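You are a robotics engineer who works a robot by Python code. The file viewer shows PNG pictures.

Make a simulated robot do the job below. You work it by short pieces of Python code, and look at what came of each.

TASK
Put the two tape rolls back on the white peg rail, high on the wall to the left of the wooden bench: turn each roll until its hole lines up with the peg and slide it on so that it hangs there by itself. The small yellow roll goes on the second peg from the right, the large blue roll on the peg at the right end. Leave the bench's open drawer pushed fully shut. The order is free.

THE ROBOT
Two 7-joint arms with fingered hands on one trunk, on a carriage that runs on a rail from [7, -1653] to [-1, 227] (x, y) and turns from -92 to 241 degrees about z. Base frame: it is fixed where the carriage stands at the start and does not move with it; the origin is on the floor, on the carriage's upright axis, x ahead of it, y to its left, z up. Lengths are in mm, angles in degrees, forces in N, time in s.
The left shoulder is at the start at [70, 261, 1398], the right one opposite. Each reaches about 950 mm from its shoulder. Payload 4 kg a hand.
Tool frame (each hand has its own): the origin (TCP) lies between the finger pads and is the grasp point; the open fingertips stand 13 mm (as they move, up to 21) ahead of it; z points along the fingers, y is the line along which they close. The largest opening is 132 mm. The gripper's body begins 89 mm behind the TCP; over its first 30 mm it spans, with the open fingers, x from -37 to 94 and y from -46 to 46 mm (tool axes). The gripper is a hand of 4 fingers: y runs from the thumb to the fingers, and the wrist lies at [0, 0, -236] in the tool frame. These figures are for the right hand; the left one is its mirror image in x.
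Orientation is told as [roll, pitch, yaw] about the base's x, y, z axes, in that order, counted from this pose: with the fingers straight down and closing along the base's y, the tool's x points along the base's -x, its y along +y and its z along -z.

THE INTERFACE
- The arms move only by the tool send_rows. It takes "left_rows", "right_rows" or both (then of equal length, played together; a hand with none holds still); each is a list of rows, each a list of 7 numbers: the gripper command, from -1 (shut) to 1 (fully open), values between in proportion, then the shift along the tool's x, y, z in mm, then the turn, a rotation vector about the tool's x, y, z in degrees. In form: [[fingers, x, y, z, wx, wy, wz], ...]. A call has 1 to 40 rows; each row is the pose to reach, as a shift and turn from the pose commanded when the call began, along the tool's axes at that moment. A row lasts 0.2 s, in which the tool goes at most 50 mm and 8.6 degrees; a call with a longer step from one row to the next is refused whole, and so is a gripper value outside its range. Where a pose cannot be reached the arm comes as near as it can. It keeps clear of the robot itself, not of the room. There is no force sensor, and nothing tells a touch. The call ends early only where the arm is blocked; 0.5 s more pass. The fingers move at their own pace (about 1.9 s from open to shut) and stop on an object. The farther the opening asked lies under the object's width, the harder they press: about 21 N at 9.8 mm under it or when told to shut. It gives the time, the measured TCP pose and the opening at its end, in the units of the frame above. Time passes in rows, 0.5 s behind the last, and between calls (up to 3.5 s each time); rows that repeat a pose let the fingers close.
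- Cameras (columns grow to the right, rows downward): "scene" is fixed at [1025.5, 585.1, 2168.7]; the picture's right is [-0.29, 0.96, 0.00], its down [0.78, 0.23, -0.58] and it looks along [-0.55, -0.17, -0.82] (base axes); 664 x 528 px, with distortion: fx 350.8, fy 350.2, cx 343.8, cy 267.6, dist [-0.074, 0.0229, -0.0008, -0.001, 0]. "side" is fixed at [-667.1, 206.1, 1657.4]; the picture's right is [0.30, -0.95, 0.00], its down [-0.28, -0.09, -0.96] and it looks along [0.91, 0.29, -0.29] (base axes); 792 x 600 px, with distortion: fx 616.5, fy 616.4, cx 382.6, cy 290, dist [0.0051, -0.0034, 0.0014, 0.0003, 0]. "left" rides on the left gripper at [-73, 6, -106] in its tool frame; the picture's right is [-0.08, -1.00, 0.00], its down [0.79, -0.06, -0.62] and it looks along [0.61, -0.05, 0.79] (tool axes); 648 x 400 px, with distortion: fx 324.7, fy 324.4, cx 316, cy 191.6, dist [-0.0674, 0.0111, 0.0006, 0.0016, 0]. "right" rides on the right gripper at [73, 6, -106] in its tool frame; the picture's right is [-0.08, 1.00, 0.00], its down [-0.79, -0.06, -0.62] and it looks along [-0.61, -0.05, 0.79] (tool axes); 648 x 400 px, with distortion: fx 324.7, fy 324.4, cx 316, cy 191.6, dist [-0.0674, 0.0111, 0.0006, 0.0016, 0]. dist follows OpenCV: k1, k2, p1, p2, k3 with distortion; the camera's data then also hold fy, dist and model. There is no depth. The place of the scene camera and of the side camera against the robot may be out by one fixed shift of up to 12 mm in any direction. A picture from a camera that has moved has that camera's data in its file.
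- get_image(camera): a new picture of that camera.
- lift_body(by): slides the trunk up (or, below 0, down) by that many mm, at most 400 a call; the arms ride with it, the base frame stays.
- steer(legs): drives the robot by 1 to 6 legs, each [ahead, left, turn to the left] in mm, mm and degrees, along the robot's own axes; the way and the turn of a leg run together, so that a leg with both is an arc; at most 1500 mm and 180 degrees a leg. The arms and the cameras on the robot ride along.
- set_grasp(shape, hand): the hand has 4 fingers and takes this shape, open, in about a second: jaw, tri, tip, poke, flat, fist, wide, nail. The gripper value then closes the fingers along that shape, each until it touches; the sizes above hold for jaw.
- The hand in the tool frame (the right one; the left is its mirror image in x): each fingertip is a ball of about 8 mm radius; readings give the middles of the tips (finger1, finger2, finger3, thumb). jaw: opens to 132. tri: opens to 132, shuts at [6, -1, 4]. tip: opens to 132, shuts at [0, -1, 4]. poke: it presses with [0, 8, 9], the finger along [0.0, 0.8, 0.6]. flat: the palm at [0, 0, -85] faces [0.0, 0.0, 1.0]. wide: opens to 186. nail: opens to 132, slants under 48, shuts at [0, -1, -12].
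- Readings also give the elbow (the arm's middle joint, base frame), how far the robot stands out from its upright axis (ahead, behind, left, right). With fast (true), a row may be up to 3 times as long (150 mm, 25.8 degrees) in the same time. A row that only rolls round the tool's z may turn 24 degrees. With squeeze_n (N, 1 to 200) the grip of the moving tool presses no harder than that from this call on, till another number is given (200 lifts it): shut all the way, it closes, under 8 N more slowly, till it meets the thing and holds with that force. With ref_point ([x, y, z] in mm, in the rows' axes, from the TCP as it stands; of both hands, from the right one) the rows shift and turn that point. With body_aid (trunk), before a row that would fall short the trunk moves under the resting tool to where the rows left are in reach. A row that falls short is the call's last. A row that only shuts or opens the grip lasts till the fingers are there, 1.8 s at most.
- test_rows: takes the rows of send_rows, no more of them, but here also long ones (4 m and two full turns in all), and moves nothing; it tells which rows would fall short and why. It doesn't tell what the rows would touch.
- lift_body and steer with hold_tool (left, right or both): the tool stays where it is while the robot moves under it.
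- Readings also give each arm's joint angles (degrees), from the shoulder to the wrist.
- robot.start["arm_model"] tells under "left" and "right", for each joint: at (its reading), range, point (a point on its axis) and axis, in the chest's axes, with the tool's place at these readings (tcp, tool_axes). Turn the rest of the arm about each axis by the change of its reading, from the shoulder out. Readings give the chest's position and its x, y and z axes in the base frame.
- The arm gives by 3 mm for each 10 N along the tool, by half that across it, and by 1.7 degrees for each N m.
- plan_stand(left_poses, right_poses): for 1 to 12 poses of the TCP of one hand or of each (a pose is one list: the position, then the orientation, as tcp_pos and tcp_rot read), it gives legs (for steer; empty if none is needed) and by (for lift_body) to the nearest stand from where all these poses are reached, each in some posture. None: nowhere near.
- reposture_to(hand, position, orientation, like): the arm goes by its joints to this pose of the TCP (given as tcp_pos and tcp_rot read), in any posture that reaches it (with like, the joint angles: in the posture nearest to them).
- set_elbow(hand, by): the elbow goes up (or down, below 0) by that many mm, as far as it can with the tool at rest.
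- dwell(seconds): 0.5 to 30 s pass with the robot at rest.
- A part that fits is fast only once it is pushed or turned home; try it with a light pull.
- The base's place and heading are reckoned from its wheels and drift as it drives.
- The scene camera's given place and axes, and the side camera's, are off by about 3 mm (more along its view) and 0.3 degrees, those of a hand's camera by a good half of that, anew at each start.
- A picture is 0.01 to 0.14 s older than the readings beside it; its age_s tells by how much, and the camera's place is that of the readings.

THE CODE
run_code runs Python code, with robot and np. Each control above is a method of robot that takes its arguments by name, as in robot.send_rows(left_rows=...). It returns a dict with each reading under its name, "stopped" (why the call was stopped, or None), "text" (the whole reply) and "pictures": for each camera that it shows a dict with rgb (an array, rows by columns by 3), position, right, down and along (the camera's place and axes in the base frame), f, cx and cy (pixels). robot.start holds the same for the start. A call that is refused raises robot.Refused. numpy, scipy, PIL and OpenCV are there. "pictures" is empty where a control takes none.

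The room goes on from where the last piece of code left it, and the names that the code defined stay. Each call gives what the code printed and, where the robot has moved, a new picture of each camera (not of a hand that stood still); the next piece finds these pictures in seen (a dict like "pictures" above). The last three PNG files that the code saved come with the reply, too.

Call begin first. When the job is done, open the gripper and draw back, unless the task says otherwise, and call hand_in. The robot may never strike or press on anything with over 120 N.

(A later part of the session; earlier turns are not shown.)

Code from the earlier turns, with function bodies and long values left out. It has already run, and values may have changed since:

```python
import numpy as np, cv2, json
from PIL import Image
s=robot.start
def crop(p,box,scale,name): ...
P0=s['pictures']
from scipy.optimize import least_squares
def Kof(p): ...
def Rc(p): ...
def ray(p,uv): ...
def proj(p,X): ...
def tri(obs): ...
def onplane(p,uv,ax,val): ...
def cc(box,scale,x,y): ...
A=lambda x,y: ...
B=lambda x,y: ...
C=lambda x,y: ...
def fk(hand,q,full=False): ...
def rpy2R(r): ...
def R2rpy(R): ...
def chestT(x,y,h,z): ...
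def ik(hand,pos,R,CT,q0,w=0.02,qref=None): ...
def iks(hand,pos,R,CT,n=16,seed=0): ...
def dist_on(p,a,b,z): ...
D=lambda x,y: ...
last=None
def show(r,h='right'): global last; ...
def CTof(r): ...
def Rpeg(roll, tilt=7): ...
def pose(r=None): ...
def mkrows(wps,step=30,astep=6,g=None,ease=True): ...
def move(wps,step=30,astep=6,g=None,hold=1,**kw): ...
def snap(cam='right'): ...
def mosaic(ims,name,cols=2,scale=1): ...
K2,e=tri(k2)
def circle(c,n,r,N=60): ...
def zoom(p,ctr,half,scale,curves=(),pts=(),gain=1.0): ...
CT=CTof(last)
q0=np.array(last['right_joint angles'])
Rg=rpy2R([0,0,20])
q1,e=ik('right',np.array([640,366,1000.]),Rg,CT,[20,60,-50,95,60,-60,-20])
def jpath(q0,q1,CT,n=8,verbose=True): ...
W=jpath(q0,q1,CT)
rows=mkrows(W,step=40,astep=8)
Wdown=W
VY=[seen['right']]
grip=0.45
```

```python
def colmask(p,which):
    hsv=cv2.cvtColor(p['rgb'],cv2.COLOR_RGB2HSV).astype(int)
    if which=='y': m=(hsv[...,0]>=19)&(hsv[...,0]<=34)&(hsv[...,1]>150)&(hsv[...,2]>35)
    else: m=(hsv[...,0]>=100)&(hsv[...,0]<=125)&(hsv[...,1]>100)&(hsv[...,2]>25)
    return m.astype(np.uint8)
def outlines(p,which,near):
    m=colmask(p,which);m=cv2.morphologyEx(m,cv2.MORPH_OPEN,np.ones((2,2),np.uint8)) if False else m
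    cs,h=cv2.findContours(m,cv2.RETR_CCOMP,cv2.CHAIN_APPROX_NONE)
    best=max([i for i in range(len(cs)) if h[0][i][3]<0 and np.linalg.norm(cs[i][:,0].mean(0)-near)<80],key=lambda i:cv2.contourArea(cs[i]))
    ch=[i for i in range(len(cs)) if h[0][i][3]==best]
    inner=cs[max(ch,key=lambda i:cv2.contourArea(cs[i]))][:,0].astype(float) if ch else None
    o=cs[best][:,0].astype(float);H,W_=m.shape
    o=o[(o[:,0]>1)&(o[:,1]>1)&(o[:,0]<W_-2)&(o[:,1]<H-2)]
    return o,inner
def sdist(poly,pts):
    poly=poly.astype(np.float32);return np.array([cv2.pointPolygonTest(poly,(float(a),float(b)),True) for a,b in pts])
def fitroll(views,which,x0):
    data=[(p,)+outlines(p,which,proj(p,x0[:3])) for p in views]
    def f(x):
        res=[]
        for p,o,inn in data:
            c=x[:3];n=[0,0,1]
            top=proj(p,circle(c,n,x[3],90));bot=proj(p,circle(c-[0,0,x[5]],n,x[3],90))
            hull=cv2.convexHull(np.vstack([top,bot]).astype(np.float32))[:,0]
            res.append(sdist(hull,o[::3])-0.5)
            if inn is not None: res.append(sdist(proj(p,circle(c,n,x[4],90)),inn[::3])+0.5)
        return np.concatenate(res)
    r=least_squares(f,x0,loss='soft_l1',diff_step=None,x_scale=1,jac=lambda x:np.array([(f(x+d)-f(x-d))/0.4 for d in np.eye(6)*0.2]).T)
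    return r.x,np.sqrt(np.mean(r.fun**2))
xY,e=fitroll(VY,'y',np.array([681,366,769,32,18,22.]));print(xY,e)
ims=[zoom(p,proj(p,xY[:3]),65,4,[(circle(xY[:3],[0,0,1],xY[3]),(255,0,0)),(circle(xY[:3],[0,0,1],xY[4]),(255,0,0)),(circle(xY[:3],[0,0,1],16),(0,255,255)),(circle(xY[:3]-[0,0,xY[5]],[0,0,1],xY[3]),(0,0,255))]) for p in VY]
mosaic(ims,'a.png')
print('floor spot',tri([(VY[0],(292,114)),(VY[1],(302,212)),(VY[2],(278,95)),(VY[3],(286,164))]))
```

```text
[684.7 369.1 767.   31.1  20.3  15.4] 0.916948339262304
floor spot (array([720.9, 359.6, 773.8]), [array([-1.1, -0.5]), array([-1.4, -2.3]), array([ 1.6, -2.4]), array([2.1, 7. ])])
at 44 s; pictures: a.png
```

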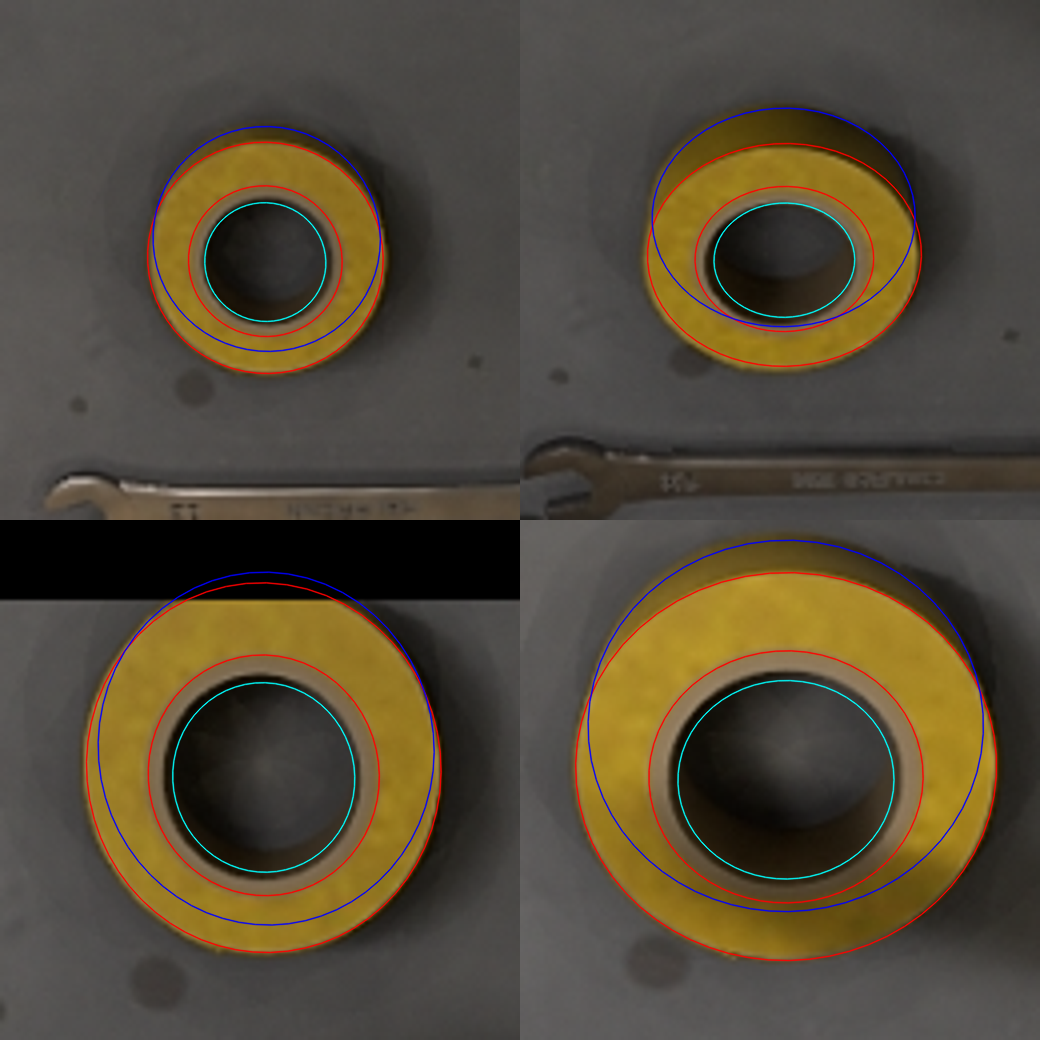

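```python
def unz(p,ctr,half,scale,x,y):
    return (int(ctr[0]-half)+(x+.5)/scale-.5,int(ctr[1]-half)+(y+.5)/scale-.5)
cs=[proj(p,xY[:3]) for p in VY]
print(tri([(p,unz(p,c,65,4,*u)) for p,c,u in zip(VY,cs,[(195,388),(168,360),(158,463),(138,445)])]))
print(tri([(p,unz(p,c,65,4,*u)) for p,c,u in zip(VY[:2],cs,[(78,405),(39,376)])]+[(VY[2],(236,103)),(VY[3],(238,170))]))
r=move([([684.5,369,795],Rg)],step=20)
p=snap();x2,e=fitroll(VY[2:]+[p],'y',xY);print(x2,e)
```

```text
(array([733.1, 358.8, 749.2]), [array([-1.1,  0.2]), array([ 1.3, -0.2]), array([ 0.2, -0.2]), array([-0.4,  0.2])])
(array([748.3, 326.4, 748.3]), [array([-1. ,  0.4]), array([ 0.2, -0.4]), array([ 1. , -1.1]), array([0.2, 1.2])])
t 45.0 stopped None | tcp [686.1, 369.0, 796.0] [0.0, 0.1, 19.9] w 95.4 q [61.1, 71.9, -121.0, 77.3, 94.4, -31.0, -14.5] elb [605.5, 187.1, 1316.5] | base [0.3, 6.2, 89.5] chest [-0.0, 2.9, 1396.8]
[684.4 368.9 768.4  30.9  20.2  15.4] 1.3093883164327356
at 45 s; pictures: scene, right, side
```

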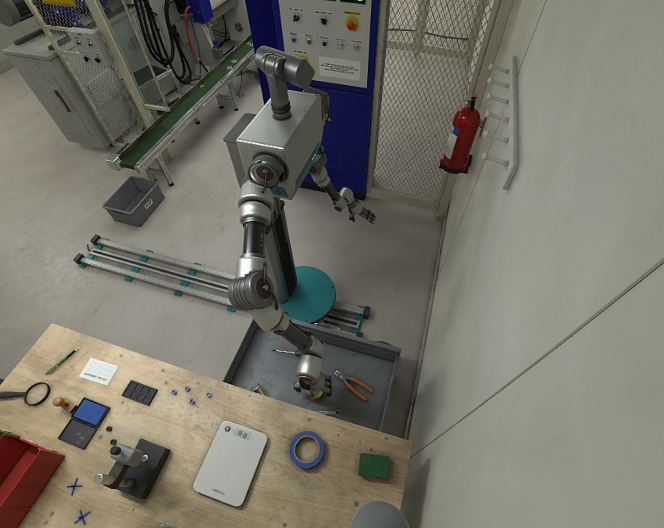

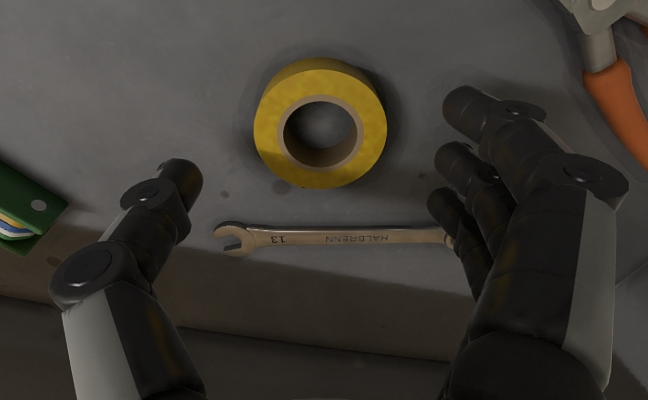

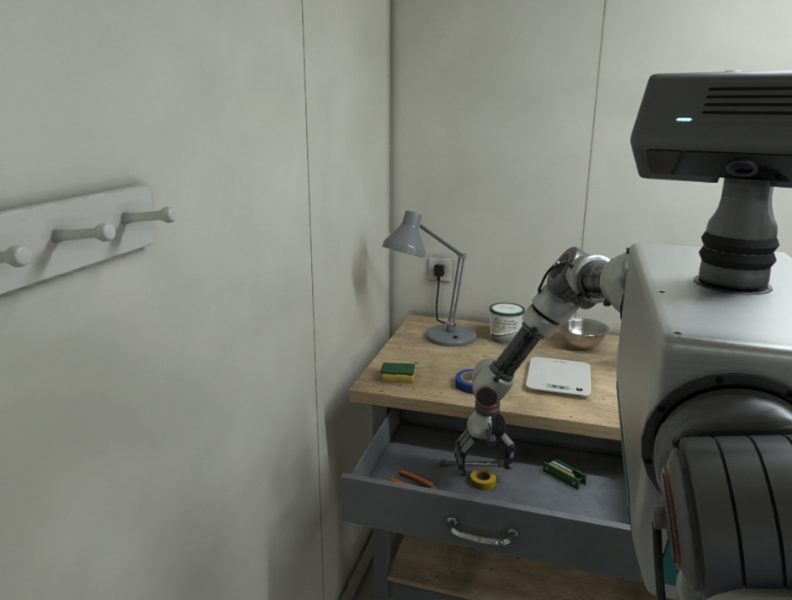

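```python
tgt=np.array([684.5,369,763.5])+Rg[:,1]*1.0
r=move([(tgt,Rg)],step=8)
p=snap();Image.fromarray(p['rgb']).save('a.png')
print(tgt)
```

```text
t 46.4 stopped None | tcp [683.9, 368.7, 765.7] [0.0, 0.1, 20.4] w 95.4 q [55.9, 67.1, -119.2, 70.9, 99.1, -28.5, -18.5] elb [596.7, 206.3, 1287.2] | base [0.3, 6.2, 89.5] chest [-0.2, 2.8, 1396.7]
[684.2 369.9 763.5]
at 46 s; pictures: scene, right, side, a.png
```

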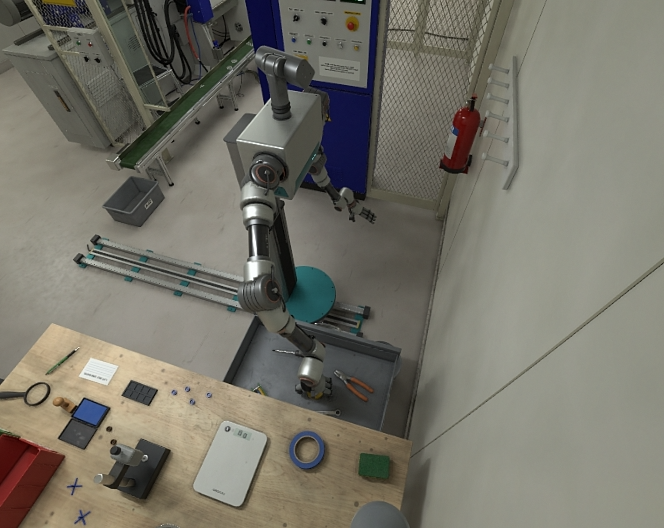

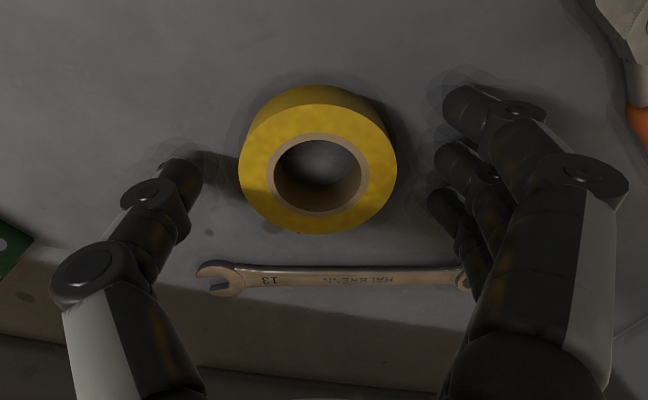

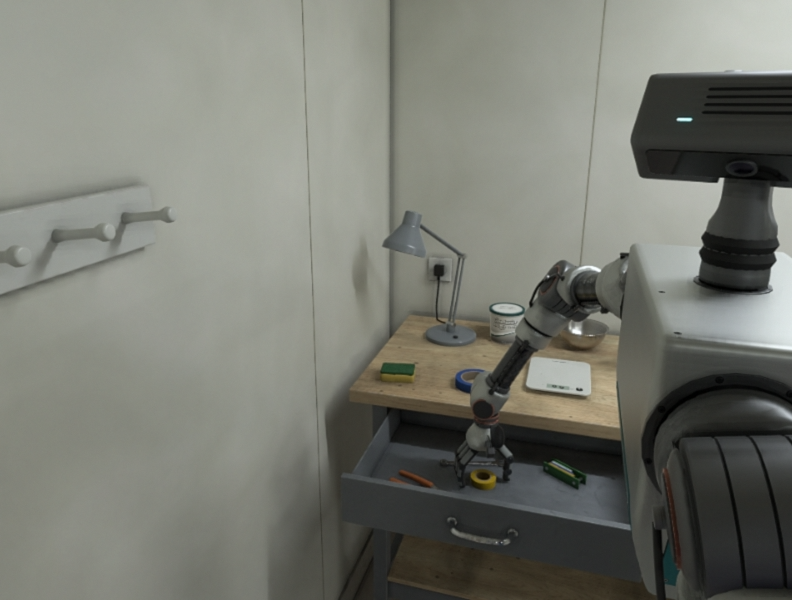

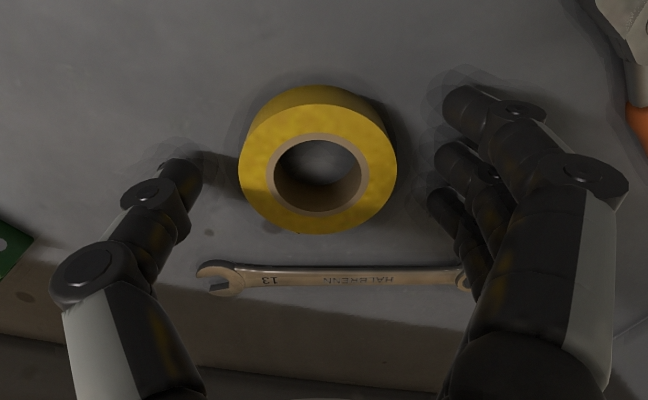

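```python
def toolcam(p,r=None):
    pos,R=pose(r);q=dict(p)
    q['position']=R.T@(np.array(p['position'])-pos)
    for k in('right','down','along'): q[k]=R.T@np.array(p[k])
    return q
pt=toolcam(p);print(pt['position'],pt['right']*100,pt['down']*100,pt['along']*100)
def fitring(pt,which,rin,x0,tilt=False):
    o,inn=outlines(pt,which,proj(pt,x0[:3]))
    def f(x):
        n=[x[3]/100,x[4]/100,1] if tilt else [0,0,1]
        return sdist(proj(pt,circle(x[:3],n,rin,120)),inn)+0.5
    x0=np.array(list(x0[:3])+([0,0] if tilt else []),float);N=len(x0)
    r=least_squares(f,x0,loss='soft_l1',jac=lambda x:np.array([(f(x+d)-f(x-d))/0.4 for d in np.eye(N)*0.2]).T)
    return r.x,np.sqrt(np.mean(r.fun**2))
print(fitring(pt,'y',20.3,[0,0,-3]),fitring(pt,'y',20.3,[0,0,-3],True))
```

```text
[  72.9    6.5 -105.9] [-7.5 99.7 -0. ] [-78.5  -5.9 -61.6] [-61.5  -4.6  78.8]
(array([-1.9,  1.3, -1.4]), np.float64(0.3275079003112653)) (array([-1.6,  1.3, -1.8,  1.2,  0.1]), np.float64(0.29446024176626434))
at 46 s; pictures: none, as the robot has not moved
```

```python
r=robot.send_rows(right_rows=[[grip,-1.6,2.0,2.5,0,0,0]]*2);show(r)
print(fitring(toolcam(snap()),'y',20.3,[0,0,-3]))
grip=-1
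r=robot.send_rows(right_rows=[[grip,0,0,0,0,0,0]]*4,squeeze_n=15);show(r);print(r['right_fingertips'])
print(fitring(toolcam(snap()),'y',20.3,[0,0,-3],True))
```

```text
t 47.0 stopped None | tcp [684.5, 371.0, 760.7] [0.0, 0.1, 20.4] w 95.4 q [55.4, 66.3, -118.6, 69.5, 100.3, -28.8, -19.7] elb [593.2, 204.3, 1286.3] | base [0.3, 6.2, 89.5] chest [-0.1, 2.9, 1396.7]
(array([-0.4, -2.3, -6.8]), np.float64(0.314575429341988))
t 50.1 stopped None | tcp [684.6, 371.2, 760.9] [0.0, 0.1, 20.5] w 49.6 q [55.4, 66.4, -118.6, 69.5, 100.2, -28.8, -19.6] elb [591.4, 207.0, 1286.4] | base [0.3, 6.2, 89.5] chest [-0.1, 2.6, 1396.7]
[[22.8, 26.9, 5.4], [-0.7, 33.4, 5.0], [-23.0, 24.7, 4.1], [0.4, -39.4, 2.7]]
(array([-0.1, -3.5, -6.8,  1.2,  0.1]), np.float64(0.3131449409708062))
at 50 s; pictures: scene, right, side
```

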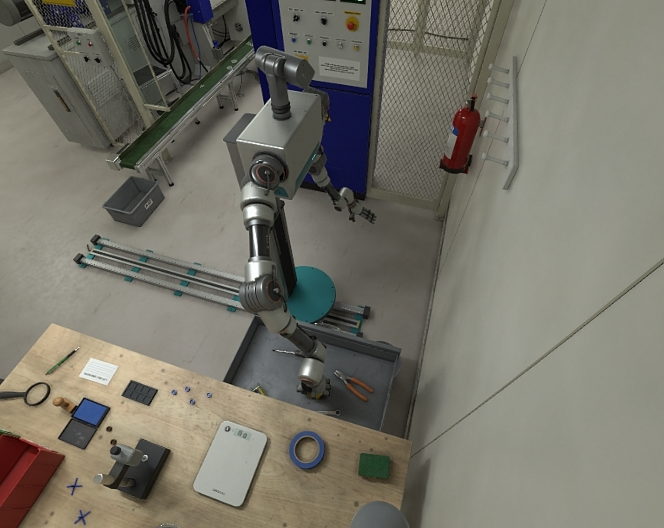

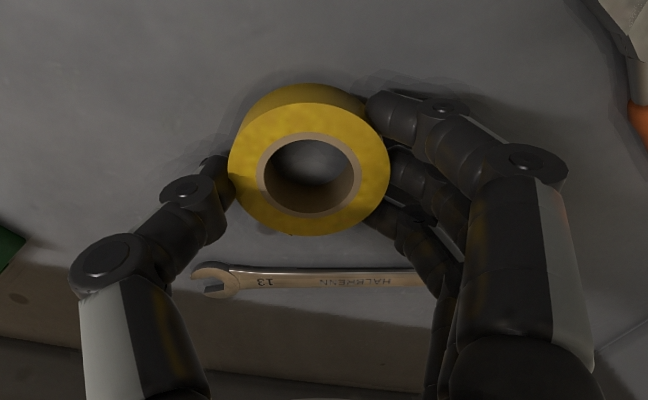

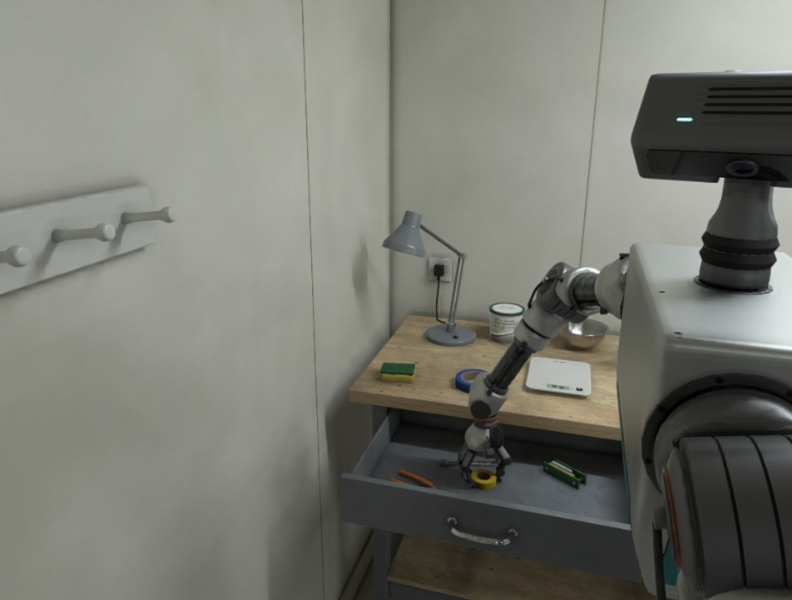

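```python
ri=robot.get_image(camera='right');print({k:v for k,v in ri.items() if k not in('pictures',)})
p2=ri['pictures']['right'];pt2=toolcam(p2);print(pt2['position'],pt2['right']*100,pt2['down']*100,pt2['along']*100)
pt3=toolcam(seen['right']);print(pt3['position'])
print(p['position'],p2['position'],seen['right']['position'])
def tc(p):
    q=dict(p);q['position']=np.array([73,6,-106.])
    al=np.array([-0.6145,-0.0477,0.7875]);ri_=np.array([-0.0775,0.997,0.0]);al/=np.linalg.norm(al);ri_-=al*(al@ri_);ri_/=np.linalg.norm(ri_)
    q['right']=ri_;q['along']=al;q['down']=np.cross(al,ri_);return q
for pp in (p,p2): print(fitring(tc(pp),'y',20.3,[0,0,-3]),fitring(tc(pp),'y',20.3,[0,0,-3],True))
for v in (P0['right'],): print(toolcam(v,s)['position'],toolcam(v,s)['along']*100,toolcam(v,s)['right']*100)
```

```text
{'stopped': None, 'text': 'taken', 'taken': ''}
[  72.7    5.1 -108.1] [-7.9 99.7 -0. ] [-78.4  -6.2 -61.8] [-61.6  -4.9  78.6]
[  72.7    5.1 -108.1]
[613.5 349.5 871.7] [614.9 350.6 869.1] [614.9 350.6 869.1]
(array([-1.7,  0.6, -1.5]), np.float64(0.3268909260435024)) (array([-1.4,  0.6, -2. ,  1.2,  0.1]), np.float64(0.2943395772743171))
(array([ 0.1, -2.6, -4.1]), np.float64(0.3518710868412575)) (array([ 0.4, -2.6, -4.5,  1.3, -0. ]), np.float64(0.31518226024548385))
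[  73.7    6.6 -107.8] [-61.3  -5.   78.8] [-8.1 99.7  0.1]
at 50 s; pictures: none, as the robot has not moved
```

```python
p0,R_=pose()
r=move([(p0+[0,0,12],R_),(p0+[0,0,40],R_)],step=8)
print(r['right_fingertips']);print(fitring(tc(snap()),'y',20.3,[0,0,-3],True))
r=move([([670,368,880],Rg),([640,366,1000],Rg)],step=25)
print(r['right_fingertips']);print(fitring(tc(snap()),'y',20.3,[0,0,-3],True))
```

```text
t 51.9 stopped None | tcp [684.0, 371.6, 801.8] [0.0, 0.0, 20.5] w 49.1 q [63.5, 72.4, -122.8, 78.7, 93.7, -31.6, -13.9] elb [609.0, 186.4, 1320.2] | base [0.3, 6.2, 89.5] chest [0.2, 3.6, 1395.5]
[[22.7, 26.4, 5.8], [-0.7, 33.4, 5.0], [-23.6, 23.0, 4.9], [0.4, -39.4, 2.7]]
(array([ 0.5, -2.5, -4.6,  0.3, -0.3]), np.float64(0.29839271613049617))
t 54.4 stopped None | tcp [641.7, 365.5, 1000.7] [-0.1, 0.0, 20.0] w 49.3 q [78.7, 96.6, -106.9, 111.6, 80.2, -63.5, -3.0] elb [634.9, 59.0, 1392.3] | base [0.3, 6.2, 89.5] chest [0.5, 3.9, 1395.5]
[[22.7, 26.4, 5.8], [-0.7, 33.4, 5.0], [-23.6, 23.0, 4.9], [0.4, -39.4, 2.7]]
(array([ 0.4, -2.5, -4.5, -0.6, -0.6]), np.float64(0.29029316625405094))
at 54 s; pictures: scene, right, side
```

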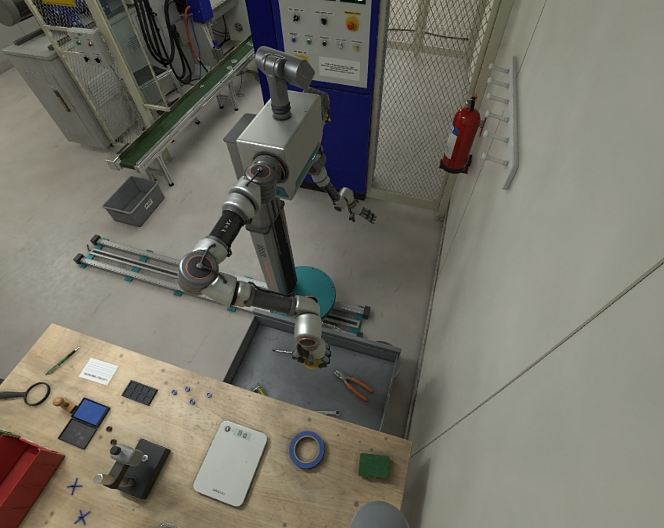

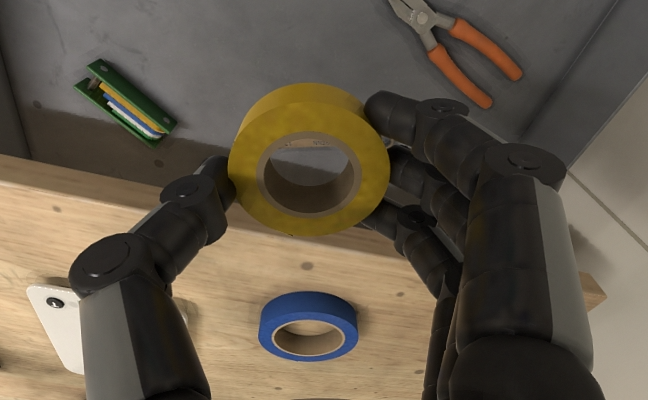

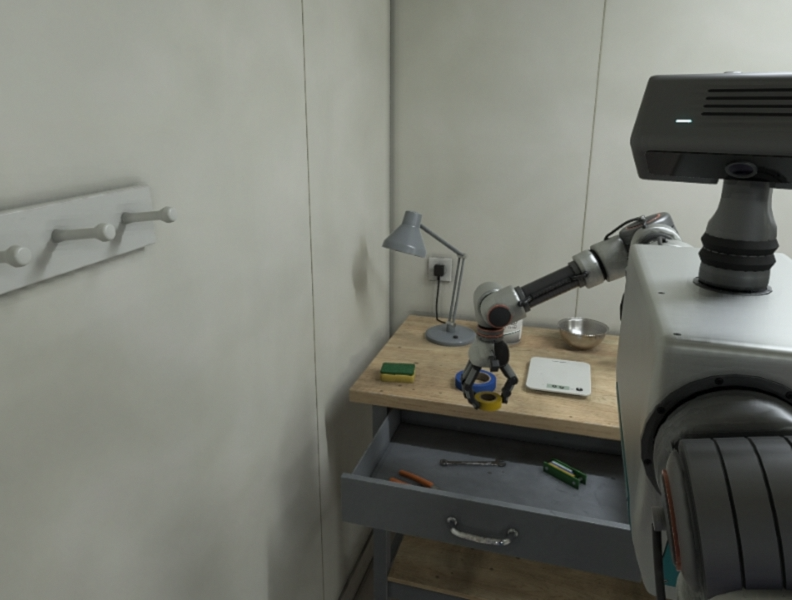

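```python
Wup=Wdown[:-1][::-1]+[(np.array([20,630,1490.]),Rpeg(180))]
r=move(Wup,step=40,astep=8)
print(fitring(tc(snap()),'y',20.3,[0,0,-3],True))
axp=Rpeg(180)[:,2]
cY=np.array([0.4,-2.5,5.0])   # roll centre in tool frame
def at_peg(K,d,c,R=None,drop=0):
    R=Rpeg(180) if R is None else R
    return K+axp*d-R@c-np.array([0,0,drop])
r=move([(at_peg(K2,-70,cY),Rpeg(180))],step=25)
print(fitring(tc(snap()),'y',20.3,[0,0,-3],True))
```

```text
t 61.1 stopped None | tcp [17.7, 631.3, 1489.1] [-83.3, -0.1, 179.9] w 49.0 q [126.5, 17.4, -115.1, 123.8, 31.8, -88.9, -62.1] elb [344.4, 373.6, 1601.0] | base [0.3, 6.3, 89.5] chest [2.0, 2.9, 1397.2]
(array([ 0.6, -2.7, -5.1, -0.6, -1.2]), np.float64(0.29076250004506415))
t 62.7 stopped None | tcp [-65.0, 668.6, 1517.0] [-82.8, 0.0, 179.8] w 49.0 q [125.7, 5.1, -111.9, 106.1, 37.5, -84.2, -66.5] elb [266.6, 381.0, 1606.1] | base [0.3, 6.2, 89.5] chest [1.7, 2.5, 1397.3]
(array([ 0.5, -2.8, -4.9, -0.5, -1.2]), np.float64(0.29461289572765265))
at 63 s; pictures: scene, right, side
```

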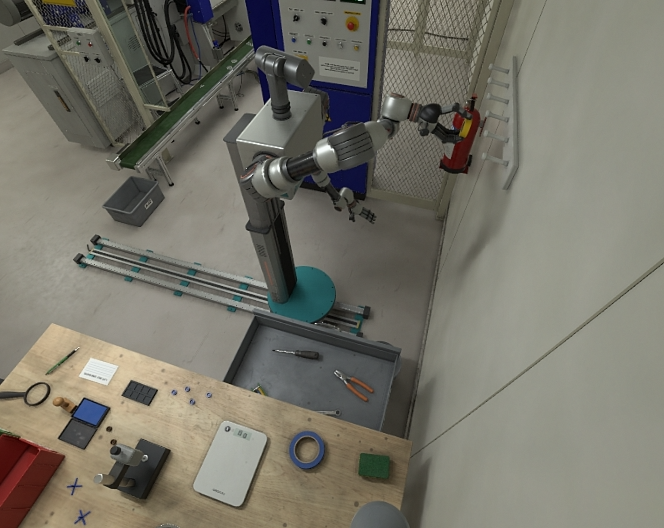

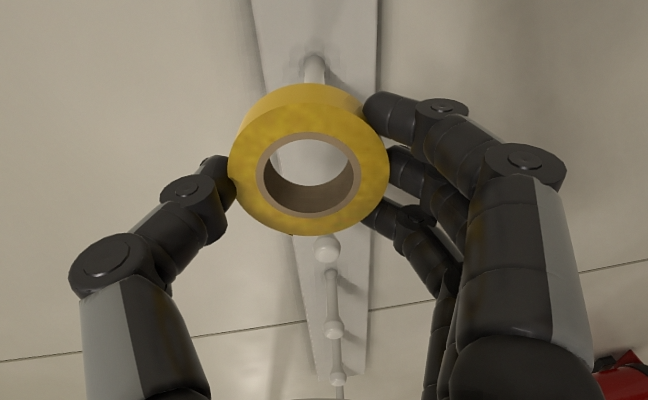

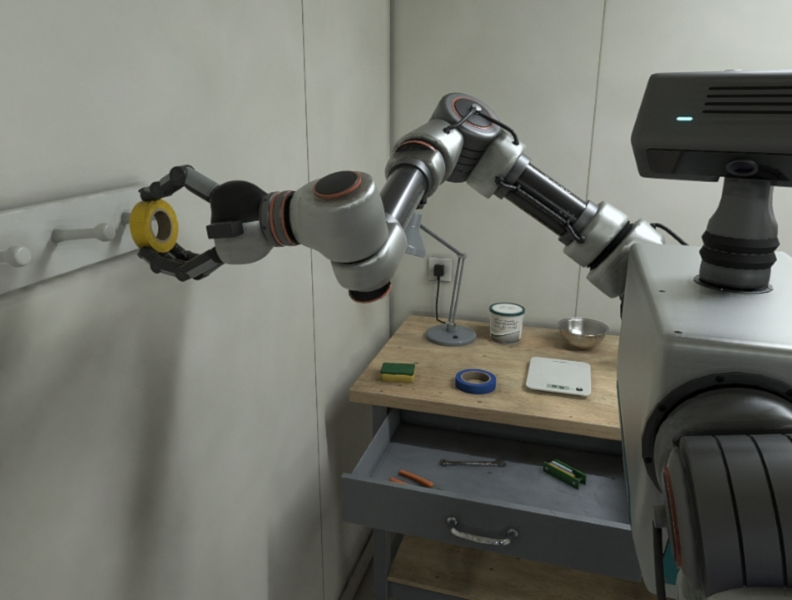

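```python
cY=np.array([0.5,-2.8,4.6])
r=move([(at_peg(K2,-28,cY),Rpeg(180))],step=12)
p=snap();pt=tc(p)
def overlay(pt,c,d,name,half=110,ctr=(315,150),hole=17.3,h=19,off=np.zeros(3)):
    z=np.array([0,0,1.]);kn=c-z*d+off
    cv_=[(circle(kn,z,11.2),(255,0,0)),(circle(kn+z*73,z,7.7),(0,0,255)),(circle(c-z*h/2,z,hole),(0,255,255)),(circle(c+z*h/2,z,hole),(0,255,0))]
    for k in(1,2): cv_.append((circle(kn+[-125.2*k,0,0],z,11.2),(255,0,0)))
    Image.fromarray(zoom(pt,ctr,half,4,cv_)).save(name)
overlay(pt,cY,-28,'a.png',half=140,ctr=(315,185))
crop(snap('side'),(40,150,240,310),5,'b.png')
```

```text
t 64.2 stopped None | tcp [-67.9, 710.0, 1510.7] [-82.8, 0.0, -179.8] w 49.0 q [122.9, 4.2, -113.6, 98.7, 35.2, -78.6, -68.7] elb [260.9, 393.6, 1589.9] | base [0.3, 6.2, 89.5] chest [-0.2, 3.1, 1397.0]
at 64 s; pictures: scene, right, side, a.png, b.png
```

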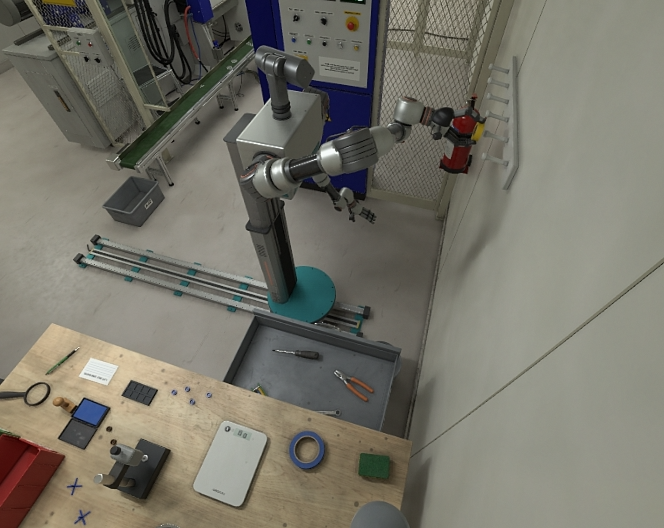

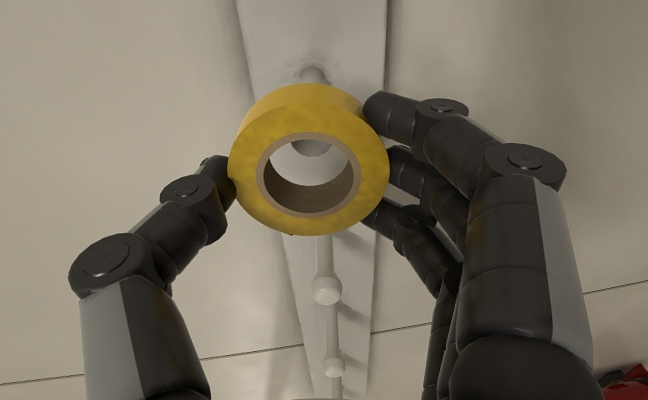

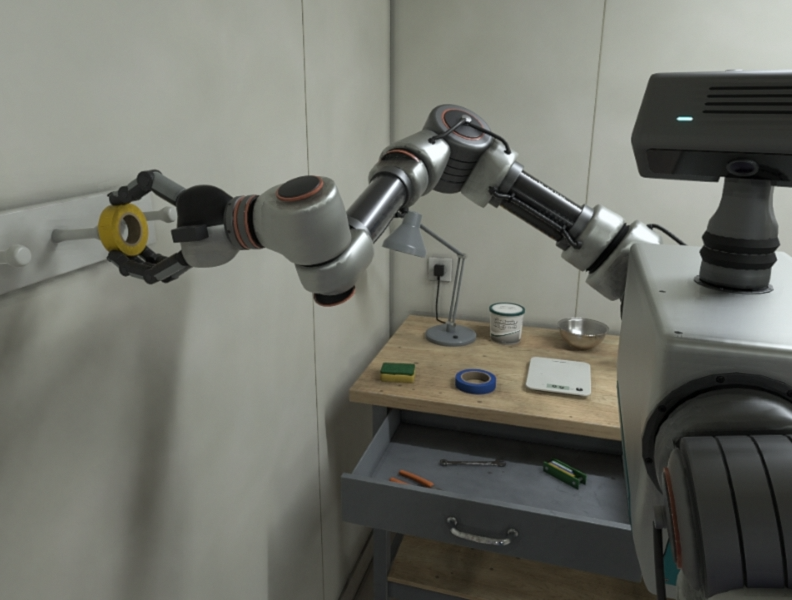

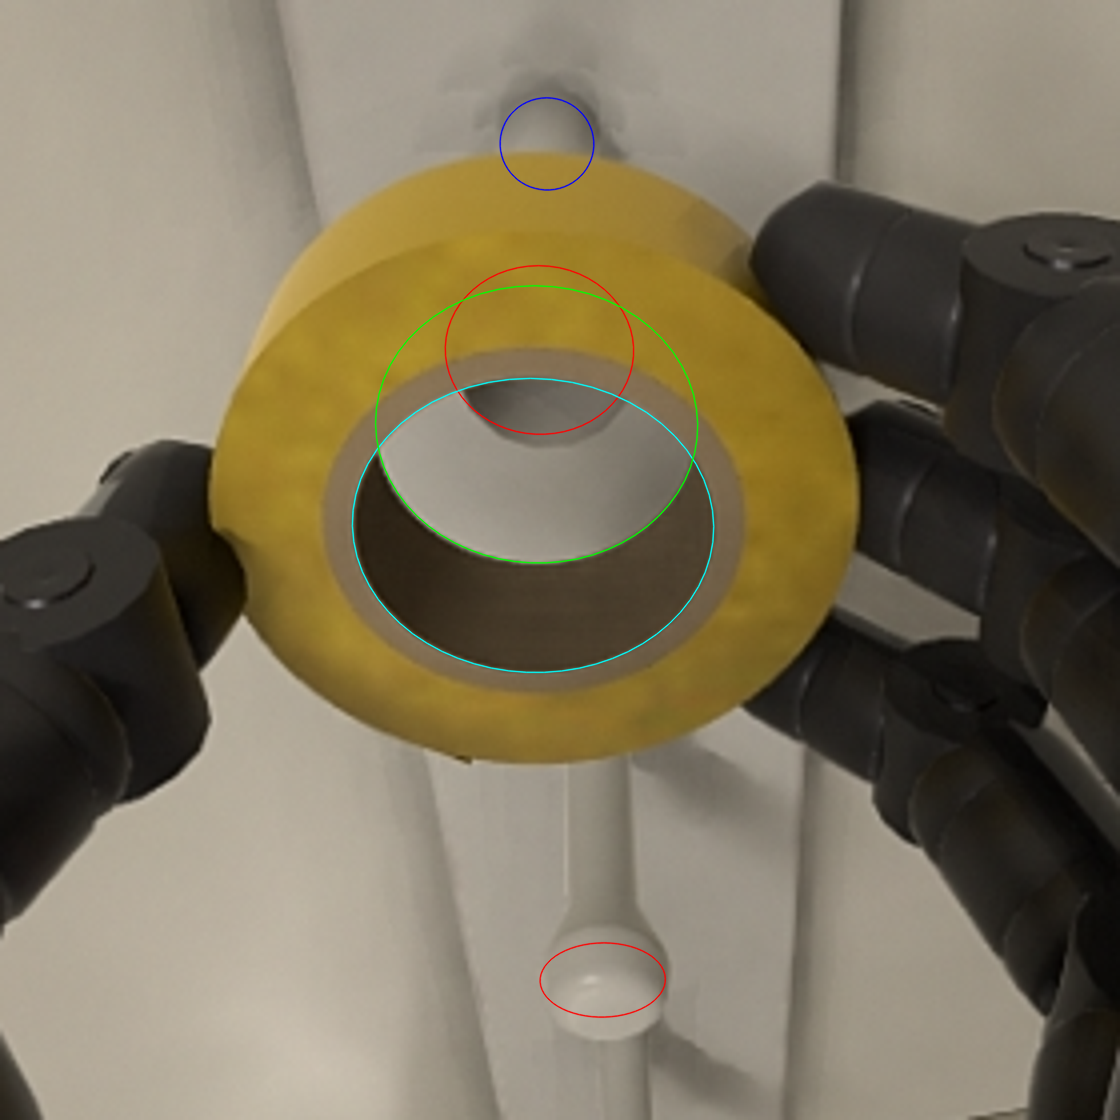

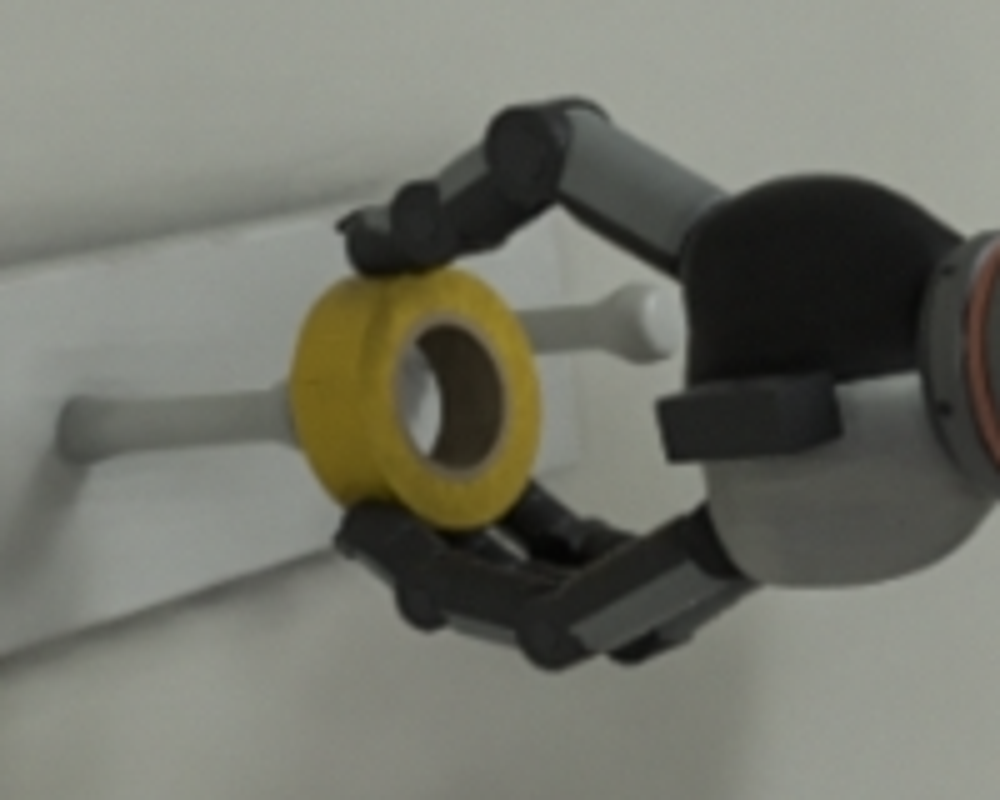

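```python
def rel(dx,dy,dz,n,g=None,hold=1,**kw):
    g=grip if g is None else g
    rows=[[g,dx*i/n,dy*i/n,dz*i/n,0,0,0] for i in range(1,n+1)];rows+=[rows[-1]]*hold
    r=robot.send_rows(right_rows=rows,**kw);show(r)
    if r['stopped']: print(r['text'])
    return r
r=rel(0,0.4,34,7)
pt=tc(snap());print(fitring(pt,'y',20.3,[0,0,-3],True))
overlay(pt,cY,6,'a.png',half=140,ctr=(315,185))
```

```text
t 66.0 stopped None | tcp [-67.4, 743.3, 1507.0] [-82.8, -0.1, -179.8] w 49.0 q [121.4, 3.0, -115.5, 92.4, 34.3, -73.8, -69.8] elb [251.8, 395.3, 1578.8] | base [0.3, 6.2, 89.5] chest [0.3, 3.5, 1397.1]
(array([ 0.5, -2.7, -5. , -0.7, -1. ]), np.float64(0.2936527100479273))
at 66 s; pictures: scene, right, side, a.png
```

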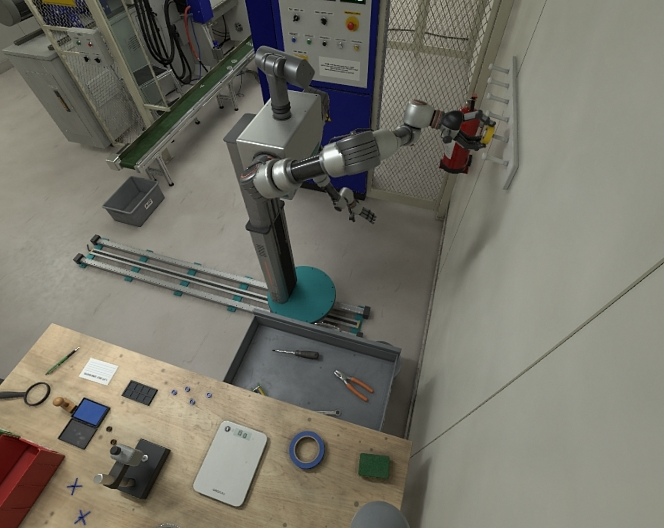

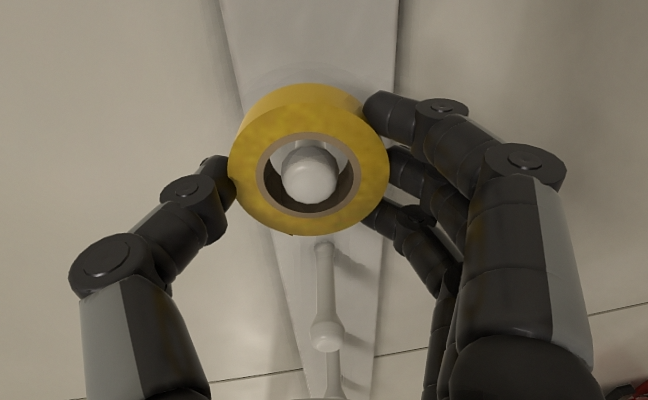

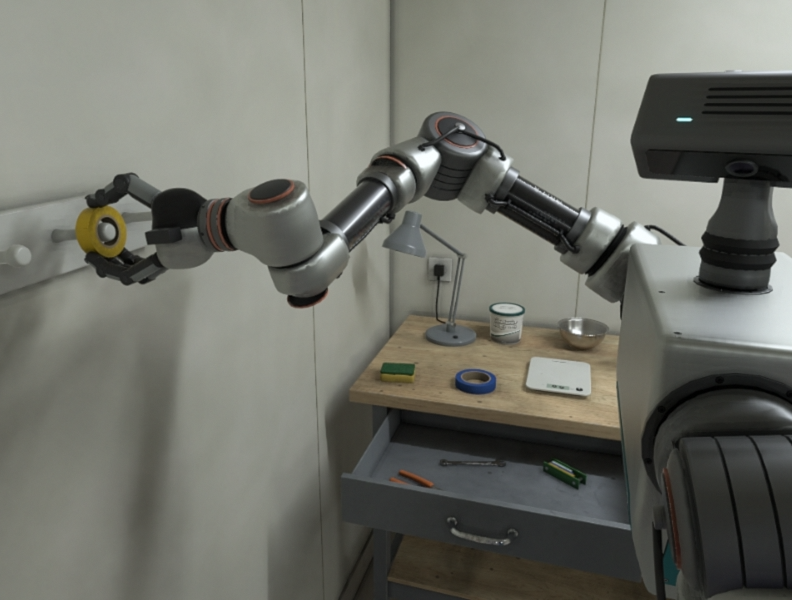

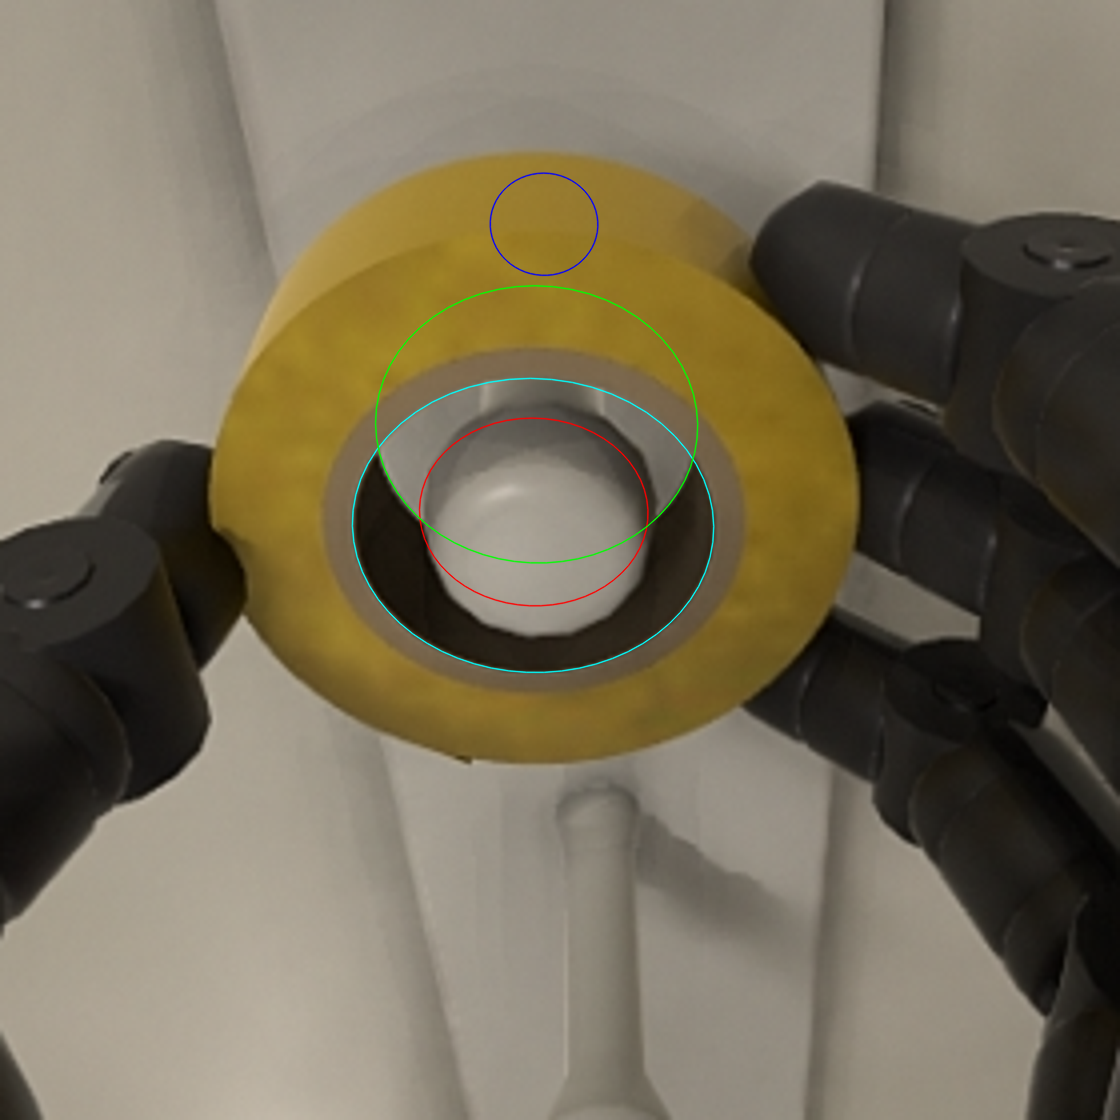

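```python
r=rel(0,0.4,39,6)
r=rel(0,7.5,0,3)
pt=tc(snap());print(fitring(pt,'y',20.3,[0,0,-3],True))
overlay(pt,cY,45,'a.png',half=140,ctr=(315,185),off=np.array([0,-7.5,0]))
crop(snap('side'),(20,150,220,310),5,'b.png')
```

```text
t 67.6 stopped None | tcp [-68.1, 782.0, 1500.3] [-82.8, 0.0, -179.7] w 49.0 q [118.5, 1.2, -116.6, 84.0, 33.3, -68.6, -71.9] elb [242.7, 407.3, 1563.1] | base [0.3, 6.2, 89.5] chest [0.1, 3.5, 1397.1]
t 68.4 stopped None | tcp [-68.2, 781.3, 1493.7] [-82.8, 0.0, -179.7] w 49.0 q [118.0, 1.3, -116.8, 84.6, 32.6, -69.0, -71.2] elb [244.7, 409.4, 1563.1] | base [0.3, 6.2, 89.5] chest [0.1, 3.4, 1397.1]
(array([-3.4,  4.7, -6.2, -0.2,  2.1]), np.float64(0.8175043737696313))
at 68 s; pictures: scene, right, side, a.png, b.png
```

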